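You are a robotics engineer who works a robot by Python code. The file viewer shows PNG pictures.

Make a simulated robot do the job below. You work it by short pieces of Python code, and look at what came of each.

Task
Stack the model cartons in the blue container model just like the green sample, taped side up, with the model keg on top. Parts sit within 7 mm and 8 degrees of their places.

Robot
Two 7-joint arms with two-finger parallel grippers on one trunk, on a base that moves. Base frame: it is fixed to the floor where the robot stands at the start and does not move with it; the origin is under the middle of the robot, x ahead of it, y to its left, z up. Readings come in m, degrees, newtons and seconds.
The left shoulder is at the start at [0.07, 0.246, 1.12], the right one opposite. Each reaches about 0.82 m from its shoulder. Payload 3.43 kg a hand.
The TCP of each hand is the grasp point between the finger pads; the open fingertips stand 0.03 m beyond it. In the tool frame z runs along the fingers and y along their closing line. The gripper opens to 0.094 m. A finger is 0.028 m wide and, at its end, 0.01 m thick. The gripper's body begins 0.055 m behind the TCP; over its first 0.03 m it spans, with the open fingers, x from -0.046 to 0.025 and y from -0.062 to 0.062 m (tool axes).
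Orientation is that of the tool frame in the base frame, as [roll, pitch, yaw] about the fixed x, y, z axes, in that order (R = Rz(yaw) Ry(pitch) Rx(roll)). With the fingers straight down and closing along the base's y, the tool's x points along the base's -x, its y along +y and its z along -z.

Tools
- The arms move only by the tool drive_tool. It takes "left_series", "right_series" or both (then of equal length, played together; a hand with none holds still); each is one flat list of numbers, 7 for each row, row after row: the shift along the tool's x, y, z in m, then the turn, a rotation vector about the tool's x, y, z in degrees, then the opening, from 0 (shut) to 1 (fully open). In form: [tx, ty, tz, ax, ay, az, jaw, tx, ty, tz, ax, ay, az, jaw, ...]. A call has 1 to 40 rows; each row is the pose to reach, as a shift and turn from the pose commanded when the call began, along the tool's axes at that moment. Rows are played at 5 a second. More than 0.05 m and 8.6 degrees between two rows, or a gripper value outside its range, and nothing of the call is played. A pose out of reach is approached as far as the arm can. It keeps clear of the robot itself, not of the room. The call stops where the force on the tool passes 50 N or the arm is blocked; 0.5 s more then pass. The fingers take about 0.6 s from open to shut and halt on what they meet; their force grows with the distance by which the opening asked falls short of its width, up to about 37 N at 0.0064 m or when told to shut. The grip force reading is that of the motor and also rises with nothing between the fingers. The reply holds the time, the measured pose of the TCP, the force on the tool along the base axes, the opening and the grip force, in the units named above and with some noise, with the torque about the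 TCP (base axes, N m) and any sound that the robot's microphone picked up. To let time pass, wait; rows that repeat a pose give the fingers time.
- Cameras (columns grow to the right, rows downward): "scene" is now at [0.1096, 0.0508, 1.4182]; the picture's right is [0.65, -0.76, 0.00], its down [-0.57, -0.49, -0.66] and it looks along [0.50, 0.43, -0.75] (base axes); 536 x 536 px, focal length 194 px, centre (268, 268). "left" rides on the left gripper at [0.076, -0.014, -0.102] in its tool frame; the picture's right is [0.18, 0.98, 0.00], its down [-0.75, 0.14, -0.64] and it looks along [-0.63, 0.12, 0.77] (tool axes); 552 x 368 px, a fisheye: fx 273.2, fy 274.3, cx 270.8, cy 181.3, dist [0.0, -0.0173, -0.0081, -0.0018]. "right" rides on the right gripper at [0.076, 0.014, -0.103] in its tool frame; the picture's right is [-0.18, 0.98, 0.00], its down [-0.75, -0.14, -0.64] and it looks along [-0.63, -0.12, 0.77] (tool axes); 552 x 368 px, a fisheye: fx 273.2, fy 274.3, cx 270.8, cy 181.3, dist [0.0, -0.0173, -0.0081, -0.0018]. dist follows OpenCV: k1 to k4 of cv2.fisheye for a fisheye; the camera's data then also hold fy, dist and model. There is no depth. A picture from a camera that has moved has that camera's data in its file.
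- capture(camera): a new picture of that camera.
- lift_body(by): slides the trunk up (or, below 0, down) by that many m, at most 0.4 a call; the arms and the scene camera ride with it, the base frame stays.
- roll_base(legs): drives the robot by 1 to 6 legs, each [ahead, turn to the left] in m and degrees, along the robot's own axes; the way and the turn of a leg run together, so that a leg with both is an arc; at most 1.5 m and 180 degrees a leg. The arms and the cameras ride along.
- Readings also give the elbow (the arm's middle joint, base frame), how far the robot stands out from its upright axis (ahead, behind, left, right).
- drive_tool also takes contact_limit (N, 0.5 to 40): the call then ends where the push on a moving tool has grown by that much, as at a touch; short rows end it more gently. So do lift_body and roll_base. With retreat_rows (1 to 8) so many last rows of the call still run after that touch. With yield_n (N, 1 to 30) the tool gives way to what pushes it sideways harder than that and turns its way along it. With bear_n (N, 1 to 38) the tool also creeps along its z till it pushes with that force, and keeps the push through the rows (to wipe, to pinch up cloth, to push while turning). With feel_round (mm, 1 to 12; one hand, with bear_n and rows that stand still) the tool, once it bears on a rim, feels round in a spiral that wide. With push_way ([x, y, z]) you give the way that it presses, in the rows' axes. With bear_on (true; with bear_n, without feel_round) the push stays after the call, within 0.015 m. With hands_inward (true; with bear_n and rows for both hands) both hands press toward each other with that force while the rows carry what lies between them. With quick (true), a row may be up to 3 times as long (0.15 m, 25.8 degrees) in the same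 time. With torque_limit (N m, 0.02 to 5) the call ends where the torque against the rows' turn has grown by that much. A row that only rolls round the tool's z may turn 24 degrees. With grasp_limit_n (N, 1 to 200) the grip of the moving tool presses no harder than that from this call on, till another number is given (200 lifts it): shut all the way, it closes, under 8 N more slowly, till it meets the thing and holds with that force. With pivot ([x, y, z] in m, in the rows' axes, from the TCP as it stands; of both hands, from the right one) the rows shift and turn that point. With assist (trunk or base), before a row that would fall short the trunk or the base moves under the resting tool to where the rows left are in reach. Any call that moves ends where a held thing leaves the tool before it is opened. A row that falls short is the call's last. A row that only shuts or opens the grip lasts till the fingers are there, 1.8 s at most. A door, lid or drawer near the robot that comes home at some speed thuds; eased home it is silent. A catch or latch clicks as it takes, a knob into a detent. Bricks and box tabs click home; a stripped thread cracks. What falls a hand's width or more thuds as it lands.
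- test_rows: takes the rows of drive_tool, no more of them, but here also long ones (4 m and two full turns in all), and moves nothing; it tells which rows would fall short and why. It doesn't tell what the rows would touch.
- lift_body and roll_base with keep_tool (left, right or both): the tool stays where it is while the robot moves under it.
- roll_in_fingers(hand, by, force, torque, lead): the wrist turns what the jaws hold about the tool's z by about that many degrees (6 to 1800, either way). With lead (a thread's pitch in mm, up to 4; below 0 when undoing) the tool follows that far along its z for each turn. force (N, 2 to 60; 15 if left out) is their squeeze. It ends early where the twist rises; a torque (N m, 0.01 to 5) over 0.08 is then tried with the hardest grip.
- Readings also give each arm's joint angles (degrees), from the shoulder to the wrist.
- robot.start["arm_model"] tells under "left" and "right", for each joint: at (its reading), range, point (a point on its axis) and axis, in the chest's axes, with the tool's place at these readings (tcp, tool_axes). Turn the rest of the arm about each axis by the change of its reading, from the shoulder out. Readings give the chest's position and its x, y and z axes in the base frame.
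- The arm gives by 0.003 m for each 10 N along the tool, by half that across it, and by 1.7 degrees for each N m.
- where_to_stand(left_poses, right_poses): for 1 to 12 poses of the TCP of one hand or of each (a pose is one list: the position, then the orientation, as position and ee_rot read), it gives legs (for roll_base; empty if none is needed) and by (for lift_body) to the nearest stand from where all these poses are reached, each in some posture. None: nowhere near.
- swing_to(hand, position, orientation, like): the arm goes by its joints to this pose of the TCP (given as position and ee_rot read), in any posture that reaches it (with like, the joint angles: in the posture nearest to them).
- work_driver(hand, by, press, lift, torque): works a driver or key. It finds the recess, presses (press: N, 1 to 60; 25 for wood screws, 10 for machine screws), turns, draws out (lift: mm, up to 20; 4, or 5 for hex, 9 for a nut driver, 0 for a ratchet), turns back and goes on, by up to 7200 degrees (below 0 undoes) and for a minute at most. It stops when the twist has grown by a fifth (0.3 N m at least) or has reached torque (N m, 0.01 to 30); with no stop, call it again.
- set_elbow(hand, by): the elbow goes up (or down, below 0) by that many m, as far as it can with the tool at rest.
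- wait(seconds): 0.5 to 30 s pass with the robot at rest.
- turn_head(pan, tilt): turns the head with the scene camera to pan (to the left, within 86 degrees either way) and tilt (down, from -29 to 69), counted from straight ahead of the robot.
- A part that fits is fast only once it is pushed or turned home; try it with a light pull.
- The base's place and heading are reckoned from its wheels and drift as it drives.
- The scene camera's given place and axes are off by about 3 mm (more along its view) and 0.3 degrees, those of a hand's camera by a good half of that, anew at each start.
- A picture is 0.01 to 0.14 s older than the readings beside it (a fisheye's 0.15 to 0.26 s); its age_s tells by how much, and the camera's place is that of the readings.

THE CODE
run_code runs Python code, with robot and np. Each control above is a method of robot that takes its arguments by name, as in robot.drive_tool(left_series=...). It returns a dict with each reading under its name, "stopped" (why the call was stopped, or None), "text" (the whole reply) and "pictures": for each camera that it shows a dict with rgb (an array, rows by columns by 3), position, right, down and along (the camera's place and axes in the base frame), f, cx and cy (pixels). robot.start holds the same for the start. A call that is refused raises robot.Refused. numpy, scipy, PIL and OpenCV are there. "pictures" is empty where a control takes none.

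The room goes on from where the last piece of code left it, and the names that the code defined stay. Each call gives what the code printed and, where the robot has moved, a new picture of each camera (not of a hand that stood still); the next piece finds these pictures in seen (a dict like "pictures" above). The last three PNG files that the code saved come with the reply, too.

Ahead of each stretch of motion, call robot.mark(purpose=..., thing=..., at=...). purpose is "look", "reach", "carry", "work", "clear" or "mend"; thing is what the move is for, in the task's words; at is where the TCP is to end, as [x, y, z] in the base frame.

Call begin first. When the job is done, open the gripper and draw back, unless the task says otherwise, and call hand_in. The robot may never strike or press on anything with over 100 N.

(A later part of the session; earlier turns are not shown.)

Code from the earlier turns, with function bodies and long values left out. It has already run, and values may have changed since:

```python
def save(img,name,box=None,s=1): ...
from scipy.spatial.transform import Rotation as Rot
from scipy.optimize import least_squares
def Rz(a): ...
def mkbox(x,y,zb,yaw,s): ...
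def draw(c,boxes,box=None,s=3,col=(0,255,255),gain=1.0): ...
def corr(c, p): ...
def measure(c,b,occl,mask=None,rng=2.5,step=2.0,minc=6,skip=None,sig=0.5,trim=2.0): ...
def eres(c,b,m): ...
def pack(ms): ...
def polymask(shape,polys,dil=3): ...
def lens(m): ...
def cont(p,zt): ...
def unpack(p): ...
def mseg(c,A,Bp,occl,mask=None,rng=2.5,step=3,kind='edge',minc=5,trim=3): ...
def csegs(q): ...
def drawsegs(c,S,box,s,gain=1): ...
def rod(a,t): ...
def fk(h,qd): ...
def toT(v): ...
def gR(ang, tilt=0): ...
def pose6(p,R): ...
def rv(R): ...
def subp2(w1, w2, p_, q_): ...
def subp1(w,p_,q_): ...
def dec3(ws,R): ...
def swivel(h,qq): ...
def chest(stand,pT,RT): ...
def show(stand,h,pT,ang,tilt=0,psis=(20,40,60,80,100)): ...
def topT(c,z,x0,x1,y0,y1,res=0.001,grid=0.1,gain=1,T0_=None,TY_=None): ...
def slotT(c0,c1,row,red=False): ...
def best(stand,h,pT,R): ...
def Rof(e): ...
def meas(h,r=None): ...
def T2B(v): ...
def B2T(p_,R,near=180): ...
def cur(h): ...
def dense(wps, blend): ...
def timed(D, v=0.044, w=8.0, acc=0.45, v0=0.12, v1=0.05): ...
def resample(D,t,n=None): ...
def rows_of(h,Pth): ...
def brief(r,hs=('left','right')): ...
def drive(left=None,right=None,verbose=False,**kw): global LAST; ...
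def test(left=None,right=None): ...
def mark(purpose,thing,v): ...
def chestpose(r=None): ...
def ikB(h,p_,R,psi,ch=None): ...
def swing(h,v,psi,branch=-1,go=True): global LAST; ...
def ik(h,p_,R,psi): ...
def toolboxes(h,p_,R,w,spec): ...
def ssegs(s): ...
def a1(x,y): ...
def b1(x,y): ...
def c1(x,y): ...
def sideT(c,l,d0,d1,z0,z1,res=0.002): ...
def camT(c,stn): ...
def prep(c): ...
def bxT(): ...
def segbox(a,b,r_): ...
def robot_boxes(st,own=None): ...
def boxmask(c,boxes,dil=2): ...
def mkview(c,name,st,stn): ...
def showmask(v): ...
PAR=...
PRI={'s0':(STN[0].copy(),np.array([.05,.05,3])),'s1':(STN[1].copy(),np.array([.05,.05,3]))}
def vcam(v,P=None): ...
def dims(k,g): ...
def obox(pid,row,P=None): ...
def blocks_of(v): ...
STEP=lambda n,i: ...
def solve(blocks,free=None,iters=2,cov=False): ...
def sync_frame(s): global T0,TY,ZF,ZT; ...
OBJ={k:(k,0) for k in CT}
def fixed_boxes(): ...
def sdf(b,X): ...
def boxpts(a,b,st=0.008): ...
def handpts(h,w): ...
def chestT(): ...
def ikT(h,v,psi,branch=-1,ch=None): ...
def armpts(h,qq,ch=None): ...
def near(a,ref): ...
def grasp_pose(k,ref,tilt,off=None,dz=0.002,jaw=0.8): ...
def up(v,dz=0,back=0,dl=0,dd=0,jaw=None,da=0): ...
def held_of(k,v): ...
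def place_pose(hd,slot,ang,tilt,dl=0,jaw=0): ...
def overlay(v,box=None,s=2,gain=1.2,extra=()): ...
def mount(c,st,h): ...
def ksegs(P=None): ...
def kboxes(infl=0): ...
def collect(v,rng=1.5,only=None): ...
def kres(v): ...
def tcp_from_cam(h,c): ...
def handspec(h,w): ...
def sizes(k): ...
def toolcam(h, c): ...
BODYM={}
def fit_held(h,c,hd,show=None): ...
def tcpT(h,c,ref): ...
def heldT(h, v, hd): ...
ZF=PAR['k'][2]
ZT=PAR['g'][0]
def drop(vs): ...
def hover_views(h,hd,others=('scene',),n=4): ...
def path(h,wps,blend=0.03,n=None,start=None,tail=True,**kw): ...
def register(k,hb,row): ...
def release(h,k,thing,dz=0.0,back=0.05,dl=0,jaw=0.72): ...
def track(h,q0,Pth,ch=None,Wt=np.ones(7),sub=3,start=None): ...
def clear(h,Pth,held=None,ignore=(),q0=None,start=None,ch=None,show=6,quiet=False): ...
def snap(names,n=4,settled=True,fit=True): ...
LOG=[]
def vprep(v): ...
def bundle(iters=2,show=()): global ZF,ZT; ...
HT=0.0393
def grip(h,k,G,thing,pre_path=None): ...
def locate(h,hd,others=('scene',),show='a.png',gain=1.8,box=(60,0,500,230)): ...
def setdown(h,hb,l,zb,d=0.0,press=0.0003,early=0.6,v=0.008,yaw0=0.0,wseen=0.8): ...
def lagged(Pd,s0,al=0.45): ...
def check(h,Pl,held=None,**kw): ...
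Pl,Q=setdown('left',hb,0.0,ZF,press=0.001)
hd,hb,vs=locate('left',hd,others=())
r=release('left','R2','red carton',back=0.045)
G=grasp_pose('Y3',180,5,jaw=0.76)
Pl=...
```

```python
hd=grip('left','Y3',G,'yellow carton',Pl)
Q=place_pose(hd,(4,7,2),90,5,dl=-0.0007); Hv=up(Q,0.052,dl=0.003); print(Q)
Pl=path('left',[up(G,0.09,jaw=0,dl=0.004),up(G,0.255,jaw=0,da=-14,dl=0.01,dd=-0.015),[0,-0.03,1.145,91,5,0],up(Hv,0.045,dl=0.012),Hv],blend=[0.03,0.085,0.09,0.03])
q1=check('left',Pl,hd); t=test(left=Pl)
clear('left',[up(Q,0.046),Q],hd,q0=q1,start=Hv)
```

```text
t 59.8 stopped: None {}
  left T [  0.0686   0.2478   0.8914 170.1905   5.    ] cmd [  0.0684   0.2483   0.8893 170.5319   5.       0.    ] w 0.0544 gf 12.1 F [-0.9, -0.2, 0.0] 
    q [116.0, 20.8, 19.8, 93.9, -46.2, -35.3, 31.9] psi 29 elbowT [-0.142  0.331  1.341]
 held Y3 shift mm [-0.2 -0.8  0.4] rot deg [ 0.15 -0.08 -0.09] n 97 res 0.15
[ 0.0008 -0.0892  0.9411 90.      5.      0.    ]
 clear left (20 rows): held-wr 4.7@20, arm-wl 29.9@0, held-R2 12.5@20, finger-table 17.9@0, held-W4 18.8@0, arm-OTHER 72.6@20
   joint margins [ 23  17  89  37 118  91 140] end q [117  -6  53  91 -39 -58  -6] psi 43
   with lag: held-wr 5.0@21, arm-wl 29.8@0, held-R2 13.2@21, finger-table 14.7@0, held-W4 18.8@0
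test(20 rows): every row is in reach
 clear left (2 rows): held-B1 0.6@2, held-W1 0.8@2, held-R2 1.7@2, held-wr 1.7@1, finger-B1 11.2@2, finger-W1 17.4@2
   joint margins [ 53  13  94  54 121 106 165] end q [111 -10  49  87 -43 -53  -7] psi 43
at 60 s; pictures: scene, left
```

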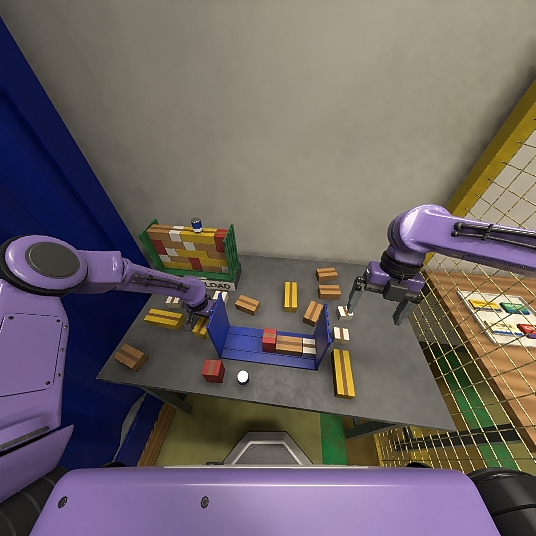

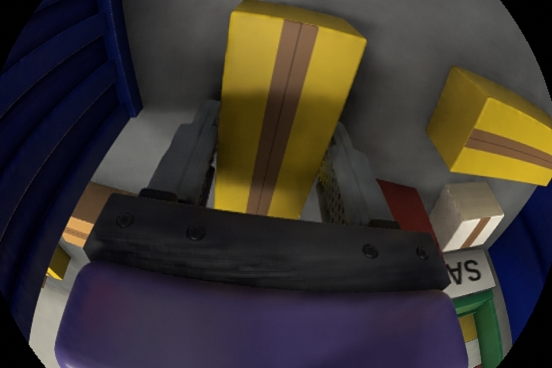

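```python
mark('carry','yellow carton',Q)
r=drive(left=Pl)
hd,hb,vs=locate('left',hd)
save(overlay(vs[1],(200,290,370,400),7,1.2,[hb]),'b.png')
```

```text
t 64.1 stopped: None {}
  left T [-0.0019 -0.0885  0.993  89.764   5.1001] cmd [ 0.0008 -0.0862  0.9931 90.      5.      0.    ] w 0.0544 gf 17.9 F [-0.4, -0.3, -0.9] 
    q [117.1, -5.9, 53.2, 91.1, -39.1, -58.2, -5.8] psi 44 elbowT [-0.121  0.186  1.363]
 held Y3 shift mm [-0.   0.2 -0.3] rot deg [ 1.03  0.22 -0.02] n 90 res 0.15
 seen [-0.0012 -0.0886  0.973 ] bottom 0.9536 yaw 89.84 up [ 1.37 -0.02] | by command [ 0.0002 -0.0877  0.9715] | n 441 res 0.12 sd [0.2 0.2 0.2]
at 64 s; pictures: scene, left, a.png, b.png
```

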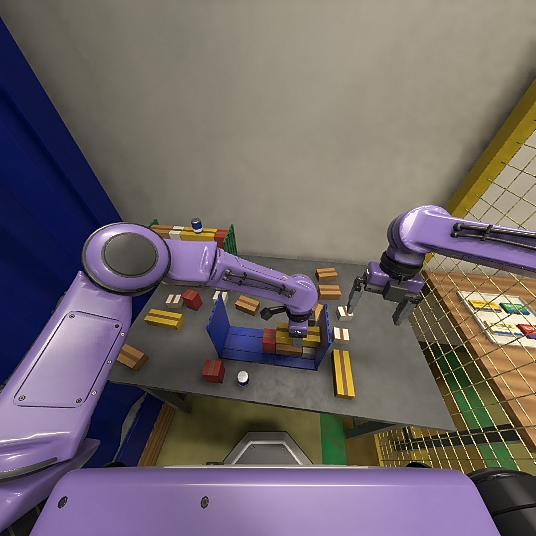

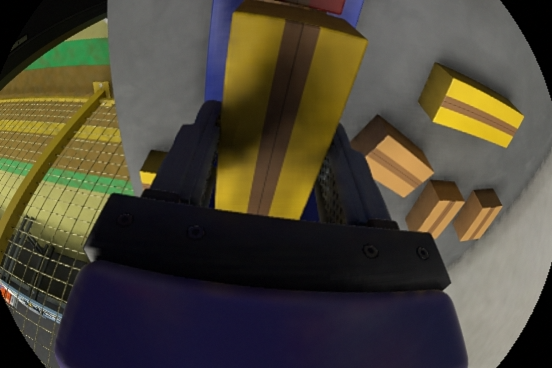

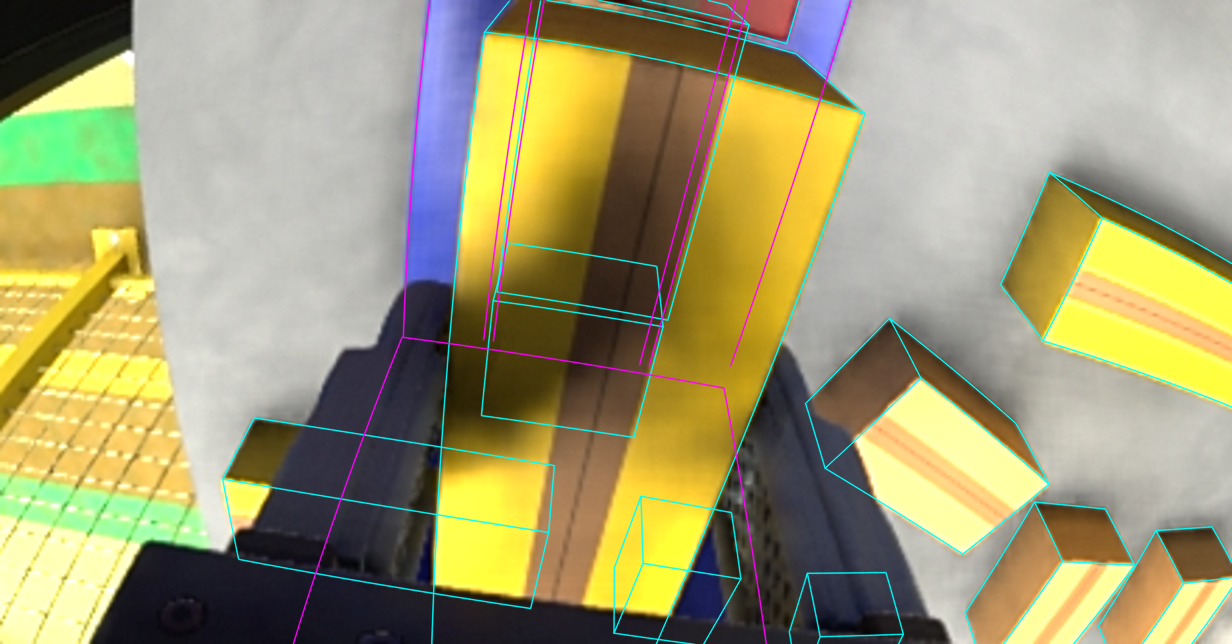

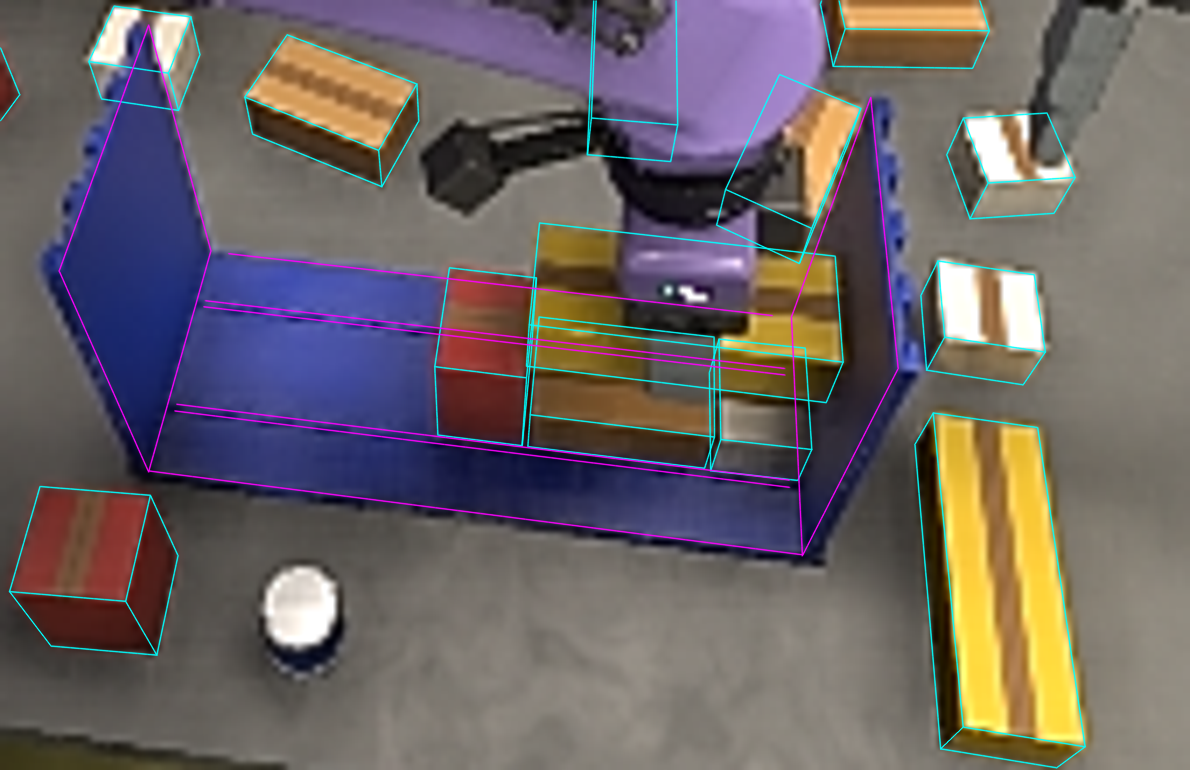

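```python
def fit_held(h,c,hd,show=None):
    prep(c); tc=toolcam(h,c); k=hd[0]
    if h not in BODYM: BODYM[h]=boxmask(tc,toolboxes(h,np.zeros(3),np.eye(3),0,handspec(h,.05)[6:8]),1)
    a=np.arctan2(hd[2][2,0],hd[2][0,0]); R0_=np.array([[np.cos(a),0,np.sin(a)],[0,-1,0],[np.sin(a),0,-np.cos(a)]]); c0=hd[1]*[1,0,1]
    mk=lambda x:dict(c=c0+x[:3],R=Rot.from_rotvec(x[3:]).as_matrix()@R0_,s=sizes(k))
    x=np.zeros(6); sg_=np.array([.003,.001,.0015,.003,.008,.003])
    for rg in(6,4,2.5,2):
        m=pack(measure(tc,mk(x),[],BODYM[h],rng=rg,step=3,minc=2.5,trim=4)); m[3]=np.clip(m[3]*2.5,0.3,1)
        for it in range(4):
            e=eres(tc,mk(x),m)/0.7; w=1/np.sqrt(1+(e/(0.8 if rg<3 else 3))**2)
            x=least_squares(lambda x:np.r_[w*eres(tc,mk(x),m)/0.7,x/sg_],x,x_scale=sg_).x
    b=mk(x); print(' held',k,'shift mm',np.round(x[:3]*1000,1),'rot deg',np.round(np.degrees(x[3:]),2),'n',len(m[0]),'res',round(float(np.median(abs(e))*.7),2))
    if show: save(draw(tc,[b],(130,0,430,230),4,gain=1.6),show)
    return (k,b['c'],b['R'])
hd=fit_held('left',vs[0]['cam'],hd,'a.png'); pr=hb['pred']; hb=heldT('left',vs[0],hd); c0=cur('left'); hb['pred']=c0[:3]+gR(c0[3],c0[4])@hd[1]; print(hb['c'],hb['pred'],np.degrees(hb['R'][:2,2]))
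Pl,Q=setdown('left',hb,-0.0908,ZF+HT,d=-0.0003,press=0.001,early=0.12,v=0.012,wseen=1.0); print(len(Pl)); print(np.round((Pl[:,:3]-cur('left')[:3])*1000,1))
```

```text
held Y3 shift mm [-0.  -0.2  0.3] rot deg [ 0.04  0.03 -0.04] n 87 res 0.19
[-0.0009 -0.0886  0.9727] [ 0.0005 -0.0877  0.9712] [ 0.2313 -0.049 ]
 shift mm [  0.6  -2.2 -53.3] turn 0.13
8
[[  0.4  -1.3  -3.9]
 [  0.6  -2.2 -13.4]
 [  0.6  -2.2 -24.1]
 [  0.6  -2.2 -34.8]
 [  0.6  -2.2 -44.4]
 [  0.6  -2.2 -50.5]
 [  0.6  -2.2 -52.9]
 [  0.6  -2.2 -53.3]]
at 64 s; pictures: a.png
```

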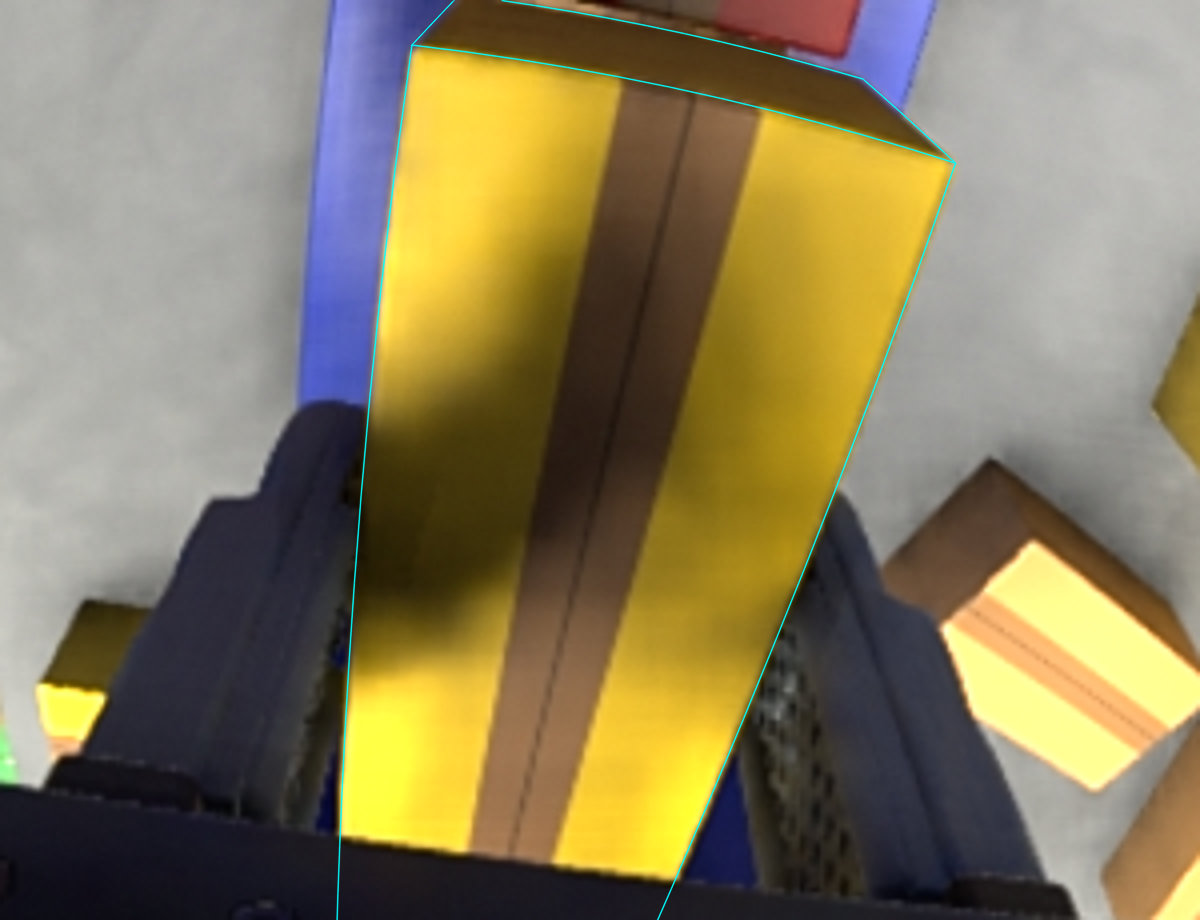

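```python
mark('carry','yellow carton',Q)
r=drive(left=Pl,contact_limit=8); print(r['left_ft_torque'])
hd,hb,vs=locate('left',hd)
save(overlay(vs[1],(200,290,370,400),7,1.2,[hb]),'b.png')
```

```text
t 66.8 stopped: None {}
  left T [ 0.0007 -0.0883  0.9435 89.7905  5.    ] cmd [ 0.0013 -0.0883  0.9399 90.1289  5.      0.    ] w 0.0544 gf 17.9 F [1.5, 1.0, 3.1] 
    q [111.3, -9.3, 49.2, 87.8, -44.0, -52.9, -6.3] psi 43 elbowT [-0.108  0.174  1.332]
[0.13, -0.15, -0.01]
 held Y3 shift mm [-0.1 -0.2 -0. ] rot deg [ 0.02 -0.13 -0.05] n 76 res 0.15
 seen [ 0.0008 -0.0903  0.9195] bottom 0.9001 yaw 89.93 up [ 0.15 -0.  ] | by command [ 0.0011 -0.09    0.9179] | n 424 res 0.13 sd [0.1 0.1 0.1]
at 67 s; pictures: scene, left, a.png, b.png
```

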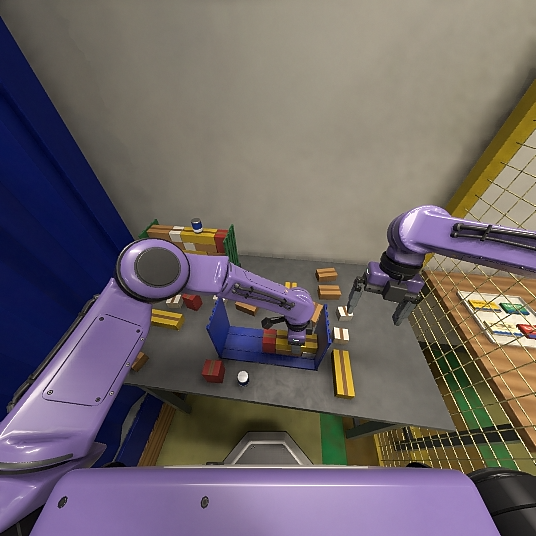

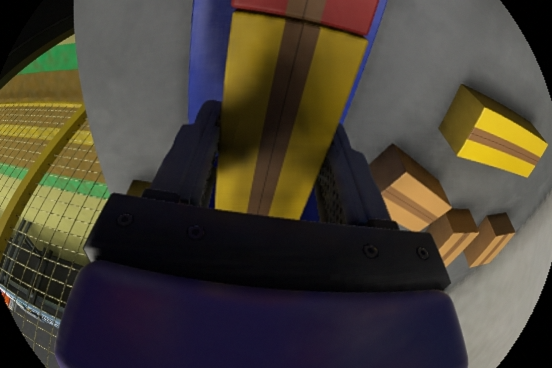

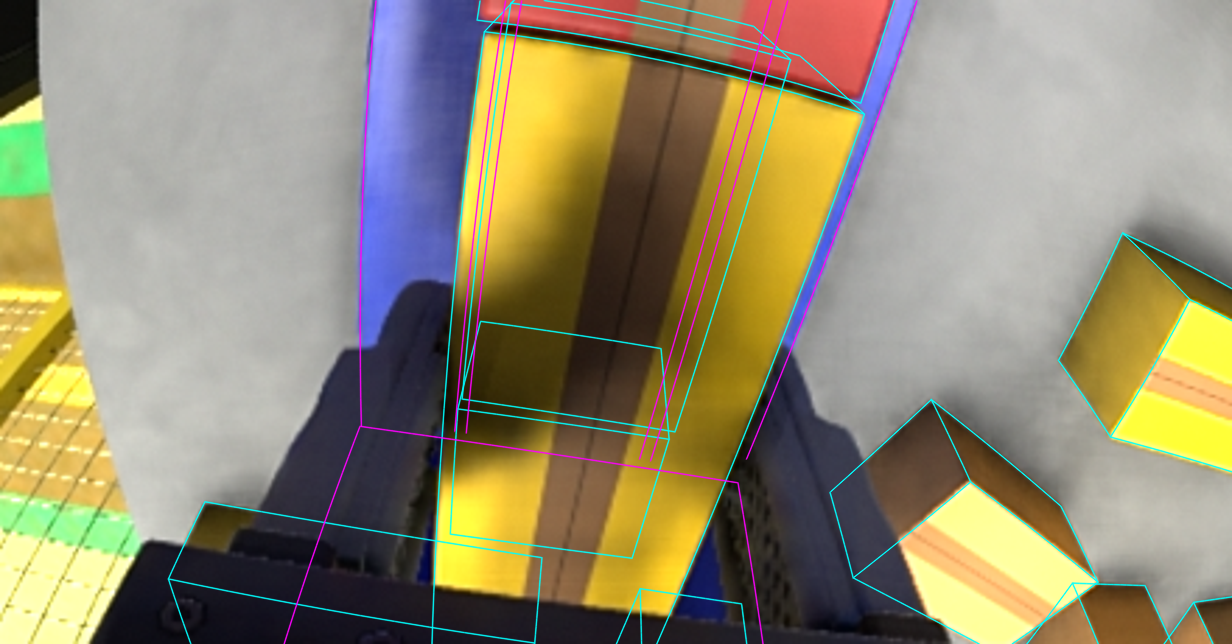

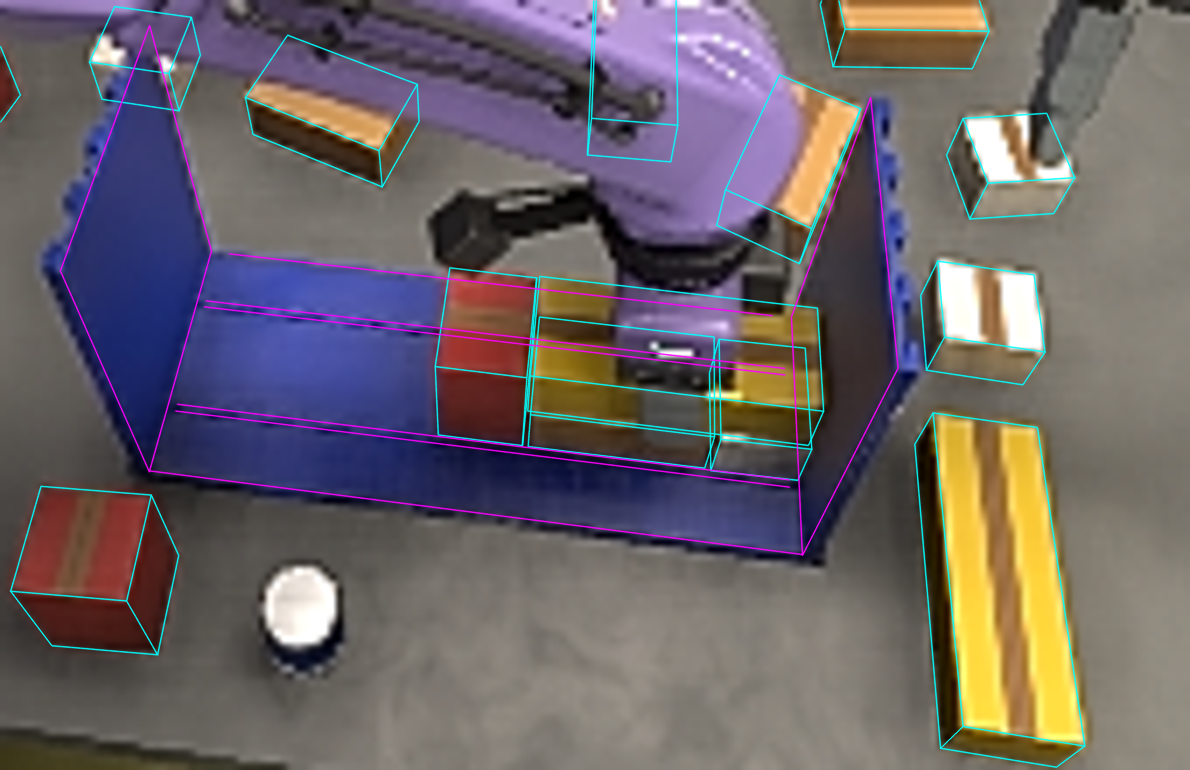

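```python
PAR['g']=np.r_[PAR['g'][:7],0.0398]; PRI['g']=(PAR['g'].copy(),np.array([.01]*7+[.0005]))
def obox(pid,row,P=None):
    P=P or PAR; g=P['g']; x=P[pid]; zb=g[0] if row==0 else P['k'][2]+(row-1)*g[7]
    return mkbox(x[0],x[1],zb,x[2],dims(pid,g))
def zrow(row): return PAR['k'][2]+(row-1)*PAR['g'][7]
def held_of(k,v):
    b=obox(*OBJ[k]); R=gR(v[3],v[4]); return (k,R.T@(b['c']-v[:3]),R.T@Rz(v[3]))
def place_pose(hd,slot,ang,tilt,dl=0,jaw=0):
    c0,c1,row=slot; c_=np.array([0,(3.5-(c0+c1)/2)*0.045+dl,zrow(row)+sizes(hd[0])[2]/2])
    return np.r_[c_-gR(ang,tilt)@hd[1],ang,tilt,jaw]
register('Y3',hb,2)
r=release('left','Y3','yellow carton',back=0.045)
vs=snap(['left','scene'],settled=False); bundle(show=['B1p','W1p','R2p','Y3p','B3'])
G=grasp_pose('B3',90,12,off=0.004,jaw=0.78); print(G)
Pl=path('left',[[0.04,-0.05,1.03,86,8,0.78],up(G,0.09,back=0.0),G],blend=[0.04,0.05],tail=False)
q1=check('left',Pl); t=test(left=Pl)
```

```text
t 68.8 stopped: None {}
  left T [-0.0004 -0.086   0.9854 89.7992  5.0001] cmd [ 0.0013 -0.0844  0.9847 90.1289  5.      0.72  ] w 0.0681 gf 0.1 F [-0.4, -0.1, 0.1] 
    q [116.8, -6.5, 52.0, 91.1, -39.8, -56.5, -6.2] psi 43 elbowT [-0.118  0.185  1.362]
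bundle 12716 0.123 [0.8479 0.0424 0.0875 0.1327 0.0495 0.0388 0.0789 0.04  ] [0.3178 0.1185 0.86   1.0641 0.0561 0.1192 0.0035 0.0044] 10s
  B1p [-0.0002 -0.0691 90.0783]
  W1p [-0.0007 -0.1368 90.7107]
  R2p [-0.     -0.0013 89.9514]
  Y3p [ 0.0006 -0.0904 90.0795]
  B3 [ 0.1545  0.108  72.7751]
[ 0.1557  0.1118  0.8892 72.7751 12.      0.78  ]
 clear left (11 rows): arm-wl 16.4@11, arm-sample 24.1@11, finger-table 9.3@11, finger-B3 10.1@10, finger-Y3 19.9@0, body-sample 27.2@9
   joint margins [ 53  18  90  53 124  90 108] end q [ 88  12  57  55 -38 -70 -64] psi 61
   with lag: arm-wl 18.0@12, arm-sample 24.3@12, finger-B3 9.8@10, finger-table 11.4@12, finger-Y3 18.6@0
test(11 rows): every row is in reach
at 69 s; pictures: scene, left
```

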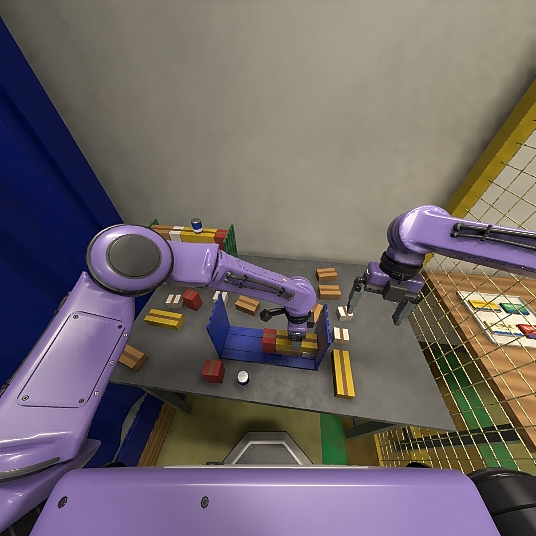

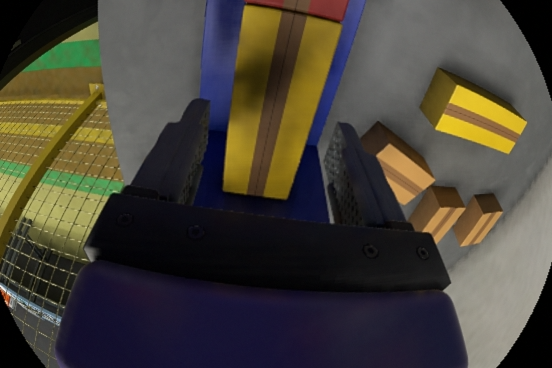

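```python
HT=0.040
def grasp_pose(k,ref,tilt,off=None,dz=0.002,jaw=0.78):
    x=PAR[k]; a=near(x[2],ref); off=0.015*np.sin(np.radians(tilt)) if off is None else off
    return np.r_[x[:2]+Rz(a)[:2,0]*off,ZT+sizes(k)[2]+dz,a,tilt,jaw]
for tl,of in((9,0.006),(6,0.008),(4,0.01)):
    G=grasp_pose('B3',90,tl,off=of,dz=0.003)
    Pl=path('left',[[0.04,-0.05,1.03,86,6,0.78],up(G,0.09),G],blend=[0.04,0.05],tail=False)
    q1,_,_=clear('left',Pl); hd=held_of('B3',G); Q=place_pose(hd,(5,7,3),90,tl,dl=-0.001); clear('left',[Q],hd,start=up(Q,0.01),q0=ikT('left',up(Q,0.01),45))
```

```text
clear left (11 rows): arm-wl 17.3@11, finger-B3 10.1@10, finger-table 10.1@11, arm-sample 31.2@11, finger-Y3 20.0@0, arm-OTHER 78.4@0
   joint margins [ 53  17  92  53 124  90 111] end q [ 89  12  55  56 -39 -69 -61] psi 59
 clear left (1 rows): held-Y3 1.2@1, held-wr 1.6@0, finger-Y3 11.4@1, arm-OTHER 63.6@1, body-wr 14.6@0, finger-wr 33.9@0
   joint margins [ 55  16  94  54 123 110 165] end q [114  -7  53  89 -41 -53  -7] psi 45
 clear left (11 rows): arm-wl 18.1@11, finger-B3 10.1@10, finger-table 10.6@11, arm-sample 39.0@11, finger-Y3 20.0@0, arm-OTHER 78.4@0
   joint margins [ 53  17  93  53 123  90 113] end q [ 90  11  53  56 -41 -69 -59] psi 57
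 clear left (1 rows): held-Y3 1.2@1, held-wr 1.6@0, arm-OTHER 55.8@1, finger-Y3 11.8@1, body-wr 13.4@0, finger-wr 37.3@0
   joint margins [ 55  15  93  56 123 106 167] end q [114  -8  53  88 -41 -57  -5] psi 45
 clear left (11 rows): arm-wl 18.8@11, finger-B3 10.1@10, finger-table 11.0@11, finger-Y3 20.0@0, arm-sample 43.3@10, arm-OTHER 78.4@0
   joint margins [ 53  17  93  53 122  90 115] end q [ 91  10  52  57 -42 -69 -57] psi 56
 clear left (1 rows): arm-OTHER 51.2@1, held-Y3 1.2@1, held-wr 1.6@0, finger-Y3 12.2@1, body-wr 13.3@0, finger-wr 40.3@0
   joint margins [ 55  14  93  56 123 104 169] end q [114  -9  54  87 -41 -60  -3] psi 45
at 69 s; pictures: none, as the robot has not moved
```

```python
G=grasp_pose('B3',90,7,off=0.0075,dz=0.003)
Pl=path('left',[[0.04,-0.05,1.03,86,6,0.78],up(G,0.09),G],blend=[0.04,0.05],tail=False)
hd=grip('left','B3',G,'brown carton',Pl)
Q=place_pose(hd,(5,7,3),90,7,dl=-0.0007); Hv=up(Q,0.013,dl=0.004); print(Q)
Pl=path('left',[up(G,0.135,jaw=0,dl=-0.02,da=2),up(Hv,0.035,dl=0.025),Hv],blend=[0.07,0.03])
q1=check('left',Pl,hd); t=test(left=Pl)
```

```text
t 72.6 stopped: None {}
  left T [ 0.1572  0.1149  0.889  72.6846  7.    ] cmd [ 0.1567  0.1152  0.8897 72.7751  7.      0.    ] w 0.0541 gf 16.7 F [-0.4, -0.5, 0.4] 
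    q [89.6, 10.7, 54.4, 55.5, -41.1, -69.8, -59.6] psi 58 elbowT [-0.101  0.273  1.229]
 held B3 shift mm [-0.9 -0.2 -0.6] rot deg [ 0.   -0.14  0.11] n 110 res 0.24
[ 0.0002 -0.1049  0.981  90.      7.      0.    ]
 clear left (13 rows): arm-wl 22.9@0, held-wr 5.8@13, held-Y3 14.1@13, arm-OTHER 64.4@13, arm-sample 37.0@0, finger-table 17.3@0
   joint margins [ 51  16  91  50 123  87 113] end q [116  -7  54  90 -40 -57  -6] psi 45
   with lag: arm-wl 20.6@0, held-wr 6.3@14, finger-table 14.4@0, held-Y3 14.6@14, arm-OTHER 64.9@14
test(13 rows): every row is in reach
at 73 s; pictures: scene, left
```

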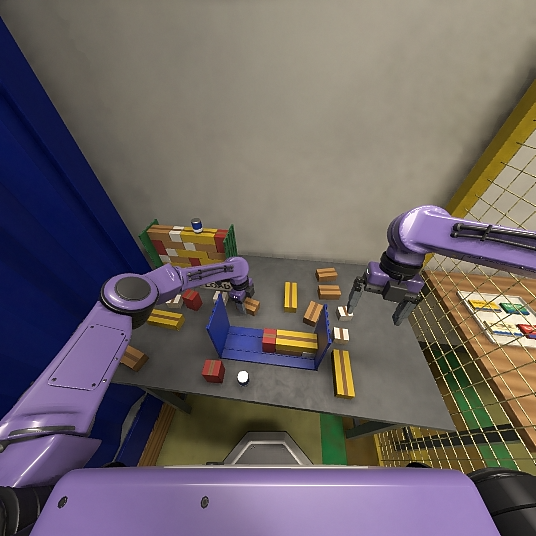

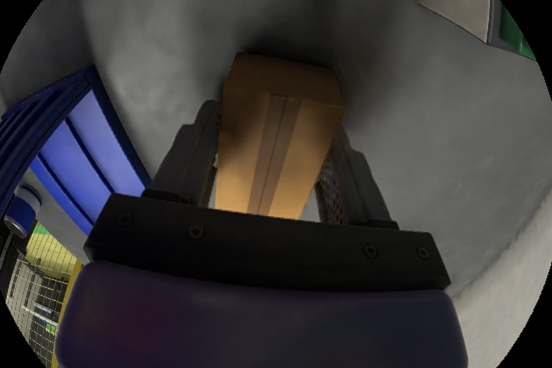

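```python
mark('carry','brown carton',Q)
r=drive(left=Pl)
hd,hb,vs=locate('left',hd)
```

```text
t 75.5 stopped: None {}
  left T [-0.0019 -0.1024  0.994  89.8969  7.1   ] cmd [ 0.0002 -0.1009  0.994  90.      7.      0.    ] w 0.0537 gf 16.7 F [-0.4, -0.2, -0.7] 
    q [116.4, -6.8, 53.9, 90.1, -39.4, -56.7, -6.0] psi 44 elbowT [-0.115  0.183  1.361]
 held B3 shift mm [ 0.2 -0.2 -0.7] rot deg [0.02 0.05 0.04] n 121 res 0.23
 seen [-0.0013 -0.1075  0.9731] bottom 0.9537 yaw 89.84 up [-0.03  0.04] | by command [ 0.    -0.109  0.973] | n 512 res 0.11 sd [0.1 0.2 0.2]
at 76 s; pictures: scene, left, a.png
```

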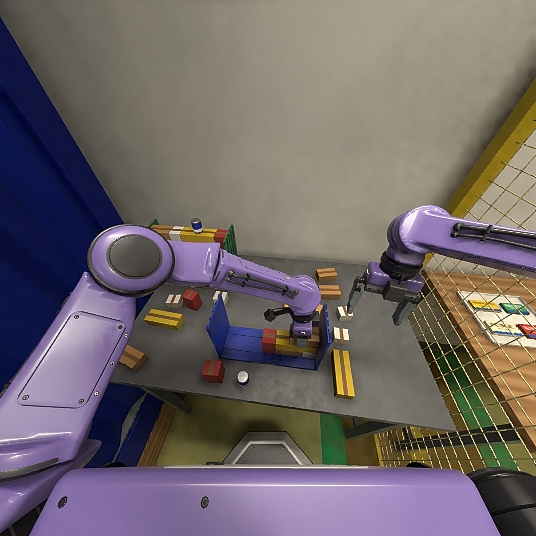

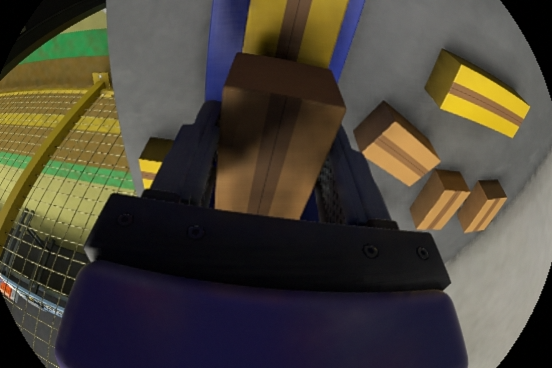

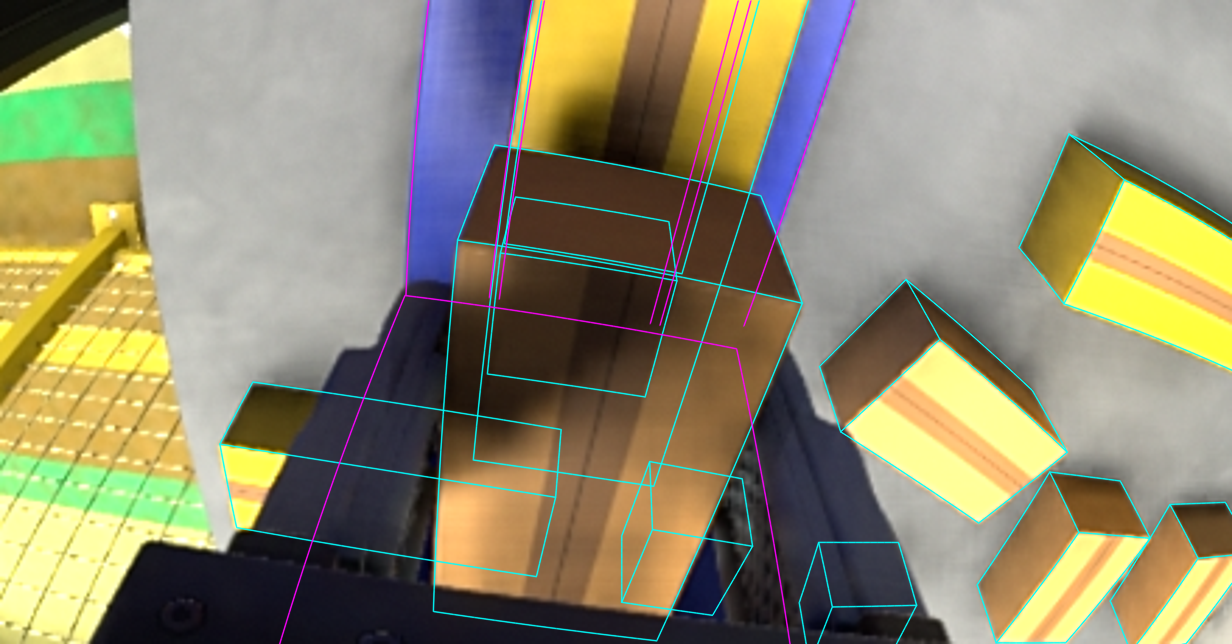

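```python
Pl,Q=setdown('left',hb,-0.1135,zrow(3),press=0.0005,wseen=np.array([0.5,0.2])); print(len(Pl))
mark('carry','brown carton',Q)
r=drive(left=Pl,contact_limit=9); print(r['left_ft_torque'])
hd,hb,vs=locate('left',hd,others=())
```

```text
shift mm [  0.7  -4.8 -14.2] turn 0.16
5
t 76.9 stopped: None {}
  left T [-0.0017 -0.1051  0.9818 89.7967  7.    ] cmd [ 0.0009 -0.1057  0.9798 90.1615  7.      0.    ] w 0.0537 gf 15.7 F [1.6, -0.1, 3.9] 
    q [114.9, -8.5, 52.9, 88.5, -40.2, -55.4, -6.2] psi 44 elbowT [-0.116  0.177  1.354]
[0.01, -0.01, -0.01]
 held B3 shift mm [-0.1 -0.2 -0. ] rot deg [ 0.03 -0.05 -0.01] n 117 res 0.28
 seen [-0.     -0.1144  0.9587] bottom 0.9393 yaw 89.88 up [-0.08  0.14] | by command [ 0.0007 -0.1138  0.9589] | n 501 res 0.11 sd [0.1 0.2 0.1]
at 77 s; pictures: scene, left, a.png
```

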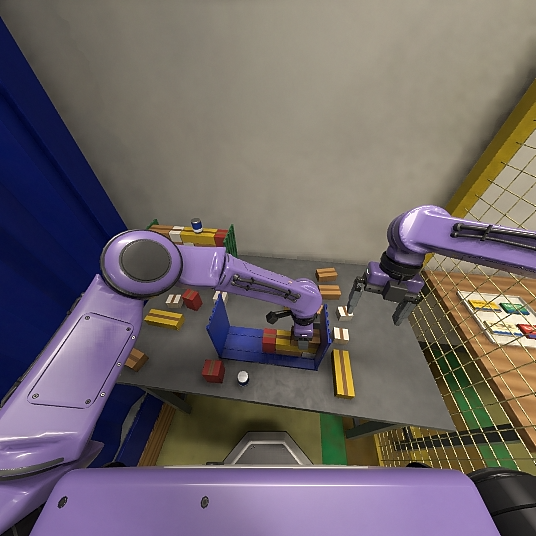

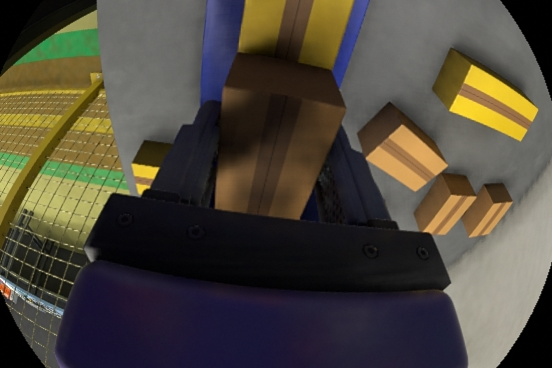

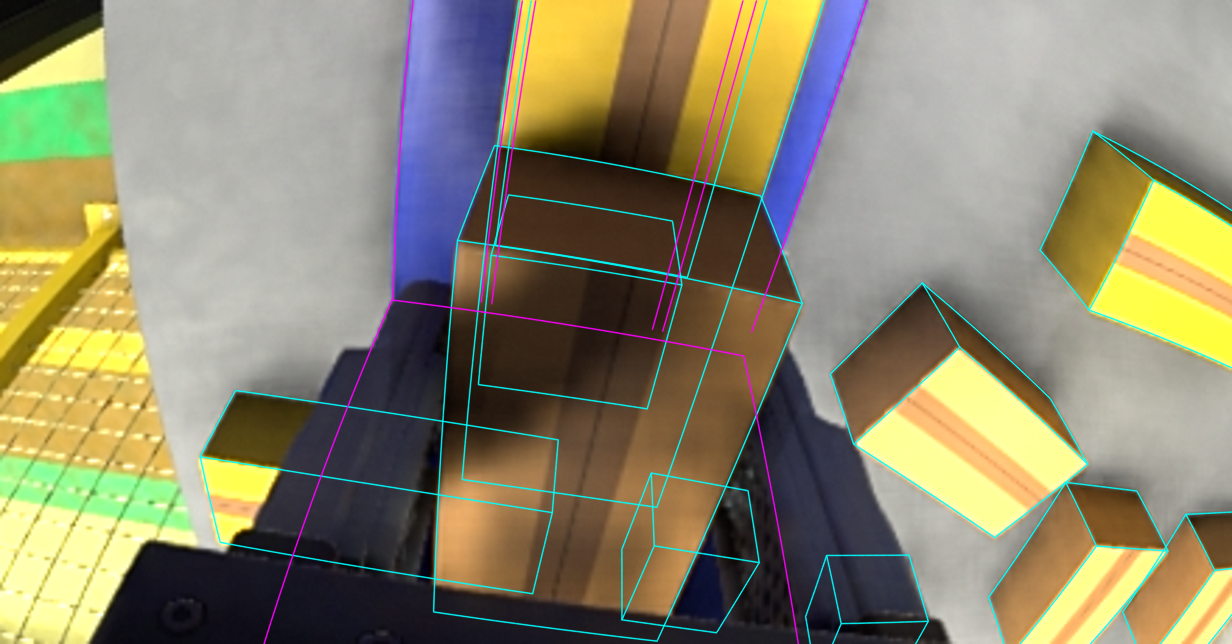

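```python
register('B3',hb,3)
r=release('left','B3','brown carton',back=0.045)
vs=snap(['left'],settled=False); bundle(show=['B3p','R3'])
G=grasp_pose('R3',180,2); pre=up(G,0.07); print(G)
Pl=path('left',[[0.01,-0.05,1.135,96,5,0.75],up(G,0.21,dd=-0.02,dl=-0.015,da=-3),pre],blend=[0.08,0.1])
q1=check('left',Pl); t=test(left=Pl)
if 'short' not in t: mark('reach','red carton',G); r=drive(left=Pl)
```

```text
t 78.5 stopped: None {}
  left T [-0.0022 -0.1002  1.0243 89.7967  7.    ] cmd [ 0.0009 -0.1002  1.0245 90.1615  7.      0.72  ] w 0.0679 gf 0.0 F [0.0, 0.2, -0.6] 
    q [120.0, -5.4, 55.7, 91.4, -35.9, -59.3, -6.2] psi 44 elbowT [-0.125  0.187  1.376]
bundle 14573 0.121 [0.8478 0.0425 0.0875 0.1328 0.0495 0.0388 0.079  0.0401] [0.318  0.1187 0.8599 1.064  0.0561 0.1192 0.0035 0.0045] 11s
  B3p [-0.0001 -0.1142 89.9608]
  R3 [  0.1394   0.336  -13.8289]
[  0.1389   0.3361   0.9288 166.1711   2.       0.78  ]
 clear left (18 rows): arm-OTHER 66.4@0, finger-B3 22.2@0, body-wr 35.1@0, finger-wl 42.7@9, finger-R3 43.2@18, finger-wr 44.8@0
   joint margins [ 30  18  89  44 129  87 156] end q [118  29  26  73 -27 -65  13] psi 36
   with lag: arm-OTHER 65.9@0, finger-B3 19.7@0, body-wr 32.4@0, finger-wl 42.8@10, finger-wr 43.7@0
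test(18 rows): every row is in reach
t 82.3 stopped: None {}
  left T [  0.1389   0.3354   0.9982 166.0981   1.9   ] cmd [  0.1389   0.3361   0.9988 166.1711   2.       0.78  ] w 0.0731 gf 0.0 F [-0.1, -0.1, 0.1] 
    q [118.6, 28.7, 26.3, 73.5, -27.1, -65.1, 13.3] psi 37 elbowT [-0.16   0.366  1.348]
at 82 s; pictures: scene, left
```

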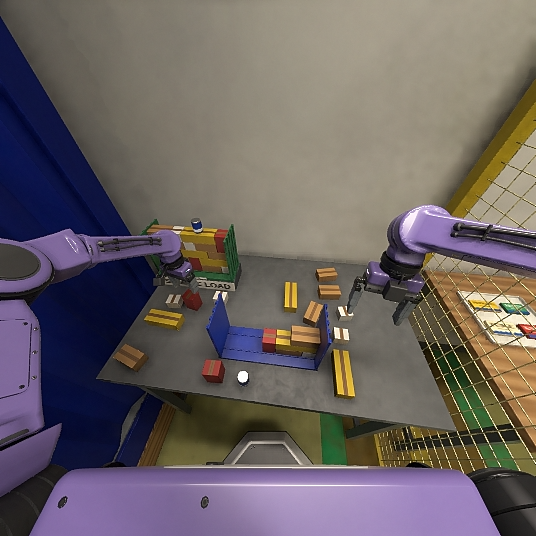

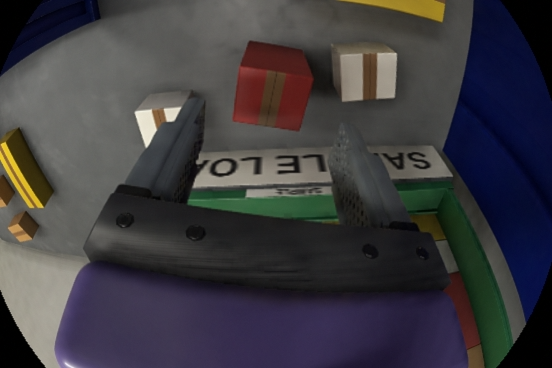

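```python
vs=snap(['left','scene']); bundle(show=['R3','W4','W5','Y1','R2p'])
for tl in(6,9):
    G=grasp_pose('Y1',360,tl,jaw=0.76); pre=up(G,0.07,dl=-0.003)
    Pl=path('right',[up(pre,0.06,dl=-0.004),pre],blend=0.04)
    q1,_,_=clear('right',np.r_[Pl,[G]]); hd=held_of('Y1',G); Q=place_pose(hd,(0,3,1),270,tl,dl=-0.0003)
    P2=path('right',[up(G,0.255,jaw=0,dl=-0.012,dd=0.02,da=-12),[0,0.03,1.145,271,tl,0],up(Q,0.1),Q],blend=[0.085,0.09,0.03],start=G)
    clear('right',P2,hd,q0=q1,start=G)
```

```text
bundle 15483 0.121 [0.8479 0.0424 0.0875 0.1327 0.0495 0.0388 0.079  0.0401] [0.3179 0.1187 0.8599 1.064  0.0561 0.1192 0.0035 0.0044] 11s
  R3 [  0.1393   0.3359 -13.496 ]
  W4 [ 0.1772  0.23   -2.296 ]
  W5 [0.1374 0.4179 5.4555]
  Y1 [-0.0622 -0.2439 -1.1415]
  R2p [-0.     -0.0013 89.9869]
 clear right (10 rows): arm-wr 15.2@10, finger-Y1 9.5@10, finger-table 9.6@10, finger-wr 19.3@10, body-wr 21.1@10, finger-floor 26.2@10
   joint margins [ 13  75 115   9  84  64  79] end q [115  52  28 127 -80 -58 -90] psi 57
 clear right (23 rows): arm-wr 17.7@0, held-floor -0.0@23, held-railf 1.6@22, held-railb 1.6@22, held-wl 2.9@19, held-R2 3.0@18
   joint margins [ 13   0 103  10  85  75  82] end q [116 -23  31  84 -19 -36 -17] psi 19
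 clear right (10 rows): arm-wr 15.0@10, finger-table 9.1@10, finger-Y1 9.5@10, finger-wr 19.3@10, body-wr 21.1@10, finger-floor 25.9@10
   joint margins [ 13  74 115  11  89  64  77] end q [114  51  29 124 -75 -59 -94] psi 57
 clear right (23 rows): arm-wr 17.4@0, held-floor -0.0@23, held-railf 1.6@22, held-railb 1.6@22, held-wl 2.9@19, held-R2 3.0@18
   joint margins [ 14   2 104  12  91  74  78] end q [117 -21  31  86 -18 -31 -20] psi 20
at 82 s; pictures: none, as the robot has not moved
```

```python
G=grasp_pose('Y1',360,8,jaw=0.76); pre=up(G,0.07,dl=-0.003)
Pl=path('right',[up(pre,0.06,dl=-0.004),pre],blend=0.04); check('right',Pl); t=test(right=Pl)
mark('reach','yellow carton',G); r=drive(right=Pl)
vs=snap(['right']); print(LOG[-1],PAR[vs[0]['id']]); bundle(show=['cright','Y1',vs[0]['id']])
save(overlay(vs[0],(0,0,552,260),2.3,1.3),'a.png')
```

```text
clear right (9 rows): finger-wr 21.5@4, body-wr 24.1@9, arm-wr 55.9@9, finger-B3 39.6@9, finger-Y1 41.3@9, finger-Y3 43.5@9
   joint margins [ 13  78 115  10  99  64  78] end q [129  57  27 132 -65 -69 -94] psi 61
   with lag: finger-wr 21.4@4, body-wr 24.1@10, arm-wr 56.5@10, finger-B3 39.6@10, finger-Y1 42.0@10
test(9 rows): every row is in reach
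t 84.5 stopped: None {}
  right T [ -0.0586  -0.2469   0.9592 358.631    8.3   ] cmd [ -0.0601  -0.247    0.9587 358.8585   8.       0.76  ] w 0.0721 gf 0.1 F [-0.2, -0.8, -0.2] 
    q [129.5, 56.6, 26.7, 131.0, -64.2, -68.5, -94.9] psi 60 elbowT [-0.151 -0.496  1.342]
('right', array([ 0.0007,  0.0013,  0.0027,  0.0042,  0.0006, -0.0026])) [ 0.0005 -0.0006  0.0005  0.0038  0.0001 -0.0008]
bundle 15583 0.122 [0.8482 0.0424 0.0875 0.1327 0.0495 0.0388 0.0789 0.0401] [0.3178 0.1187 0.8602 1.0642 0.0561 0.1192 0.0035 0.0044] 10s
  cright [ 0.001   0.0006 -0.0011  0.0021 -0.0026  0.0019]
  Y1 [-0.0622 -0.2439 -1.1183]
  v126 [ 0.0005  0.0002  0.0012  0.0032  0.0003 -0.0011]
at 84 s; pictures: scene, right, a.png
```

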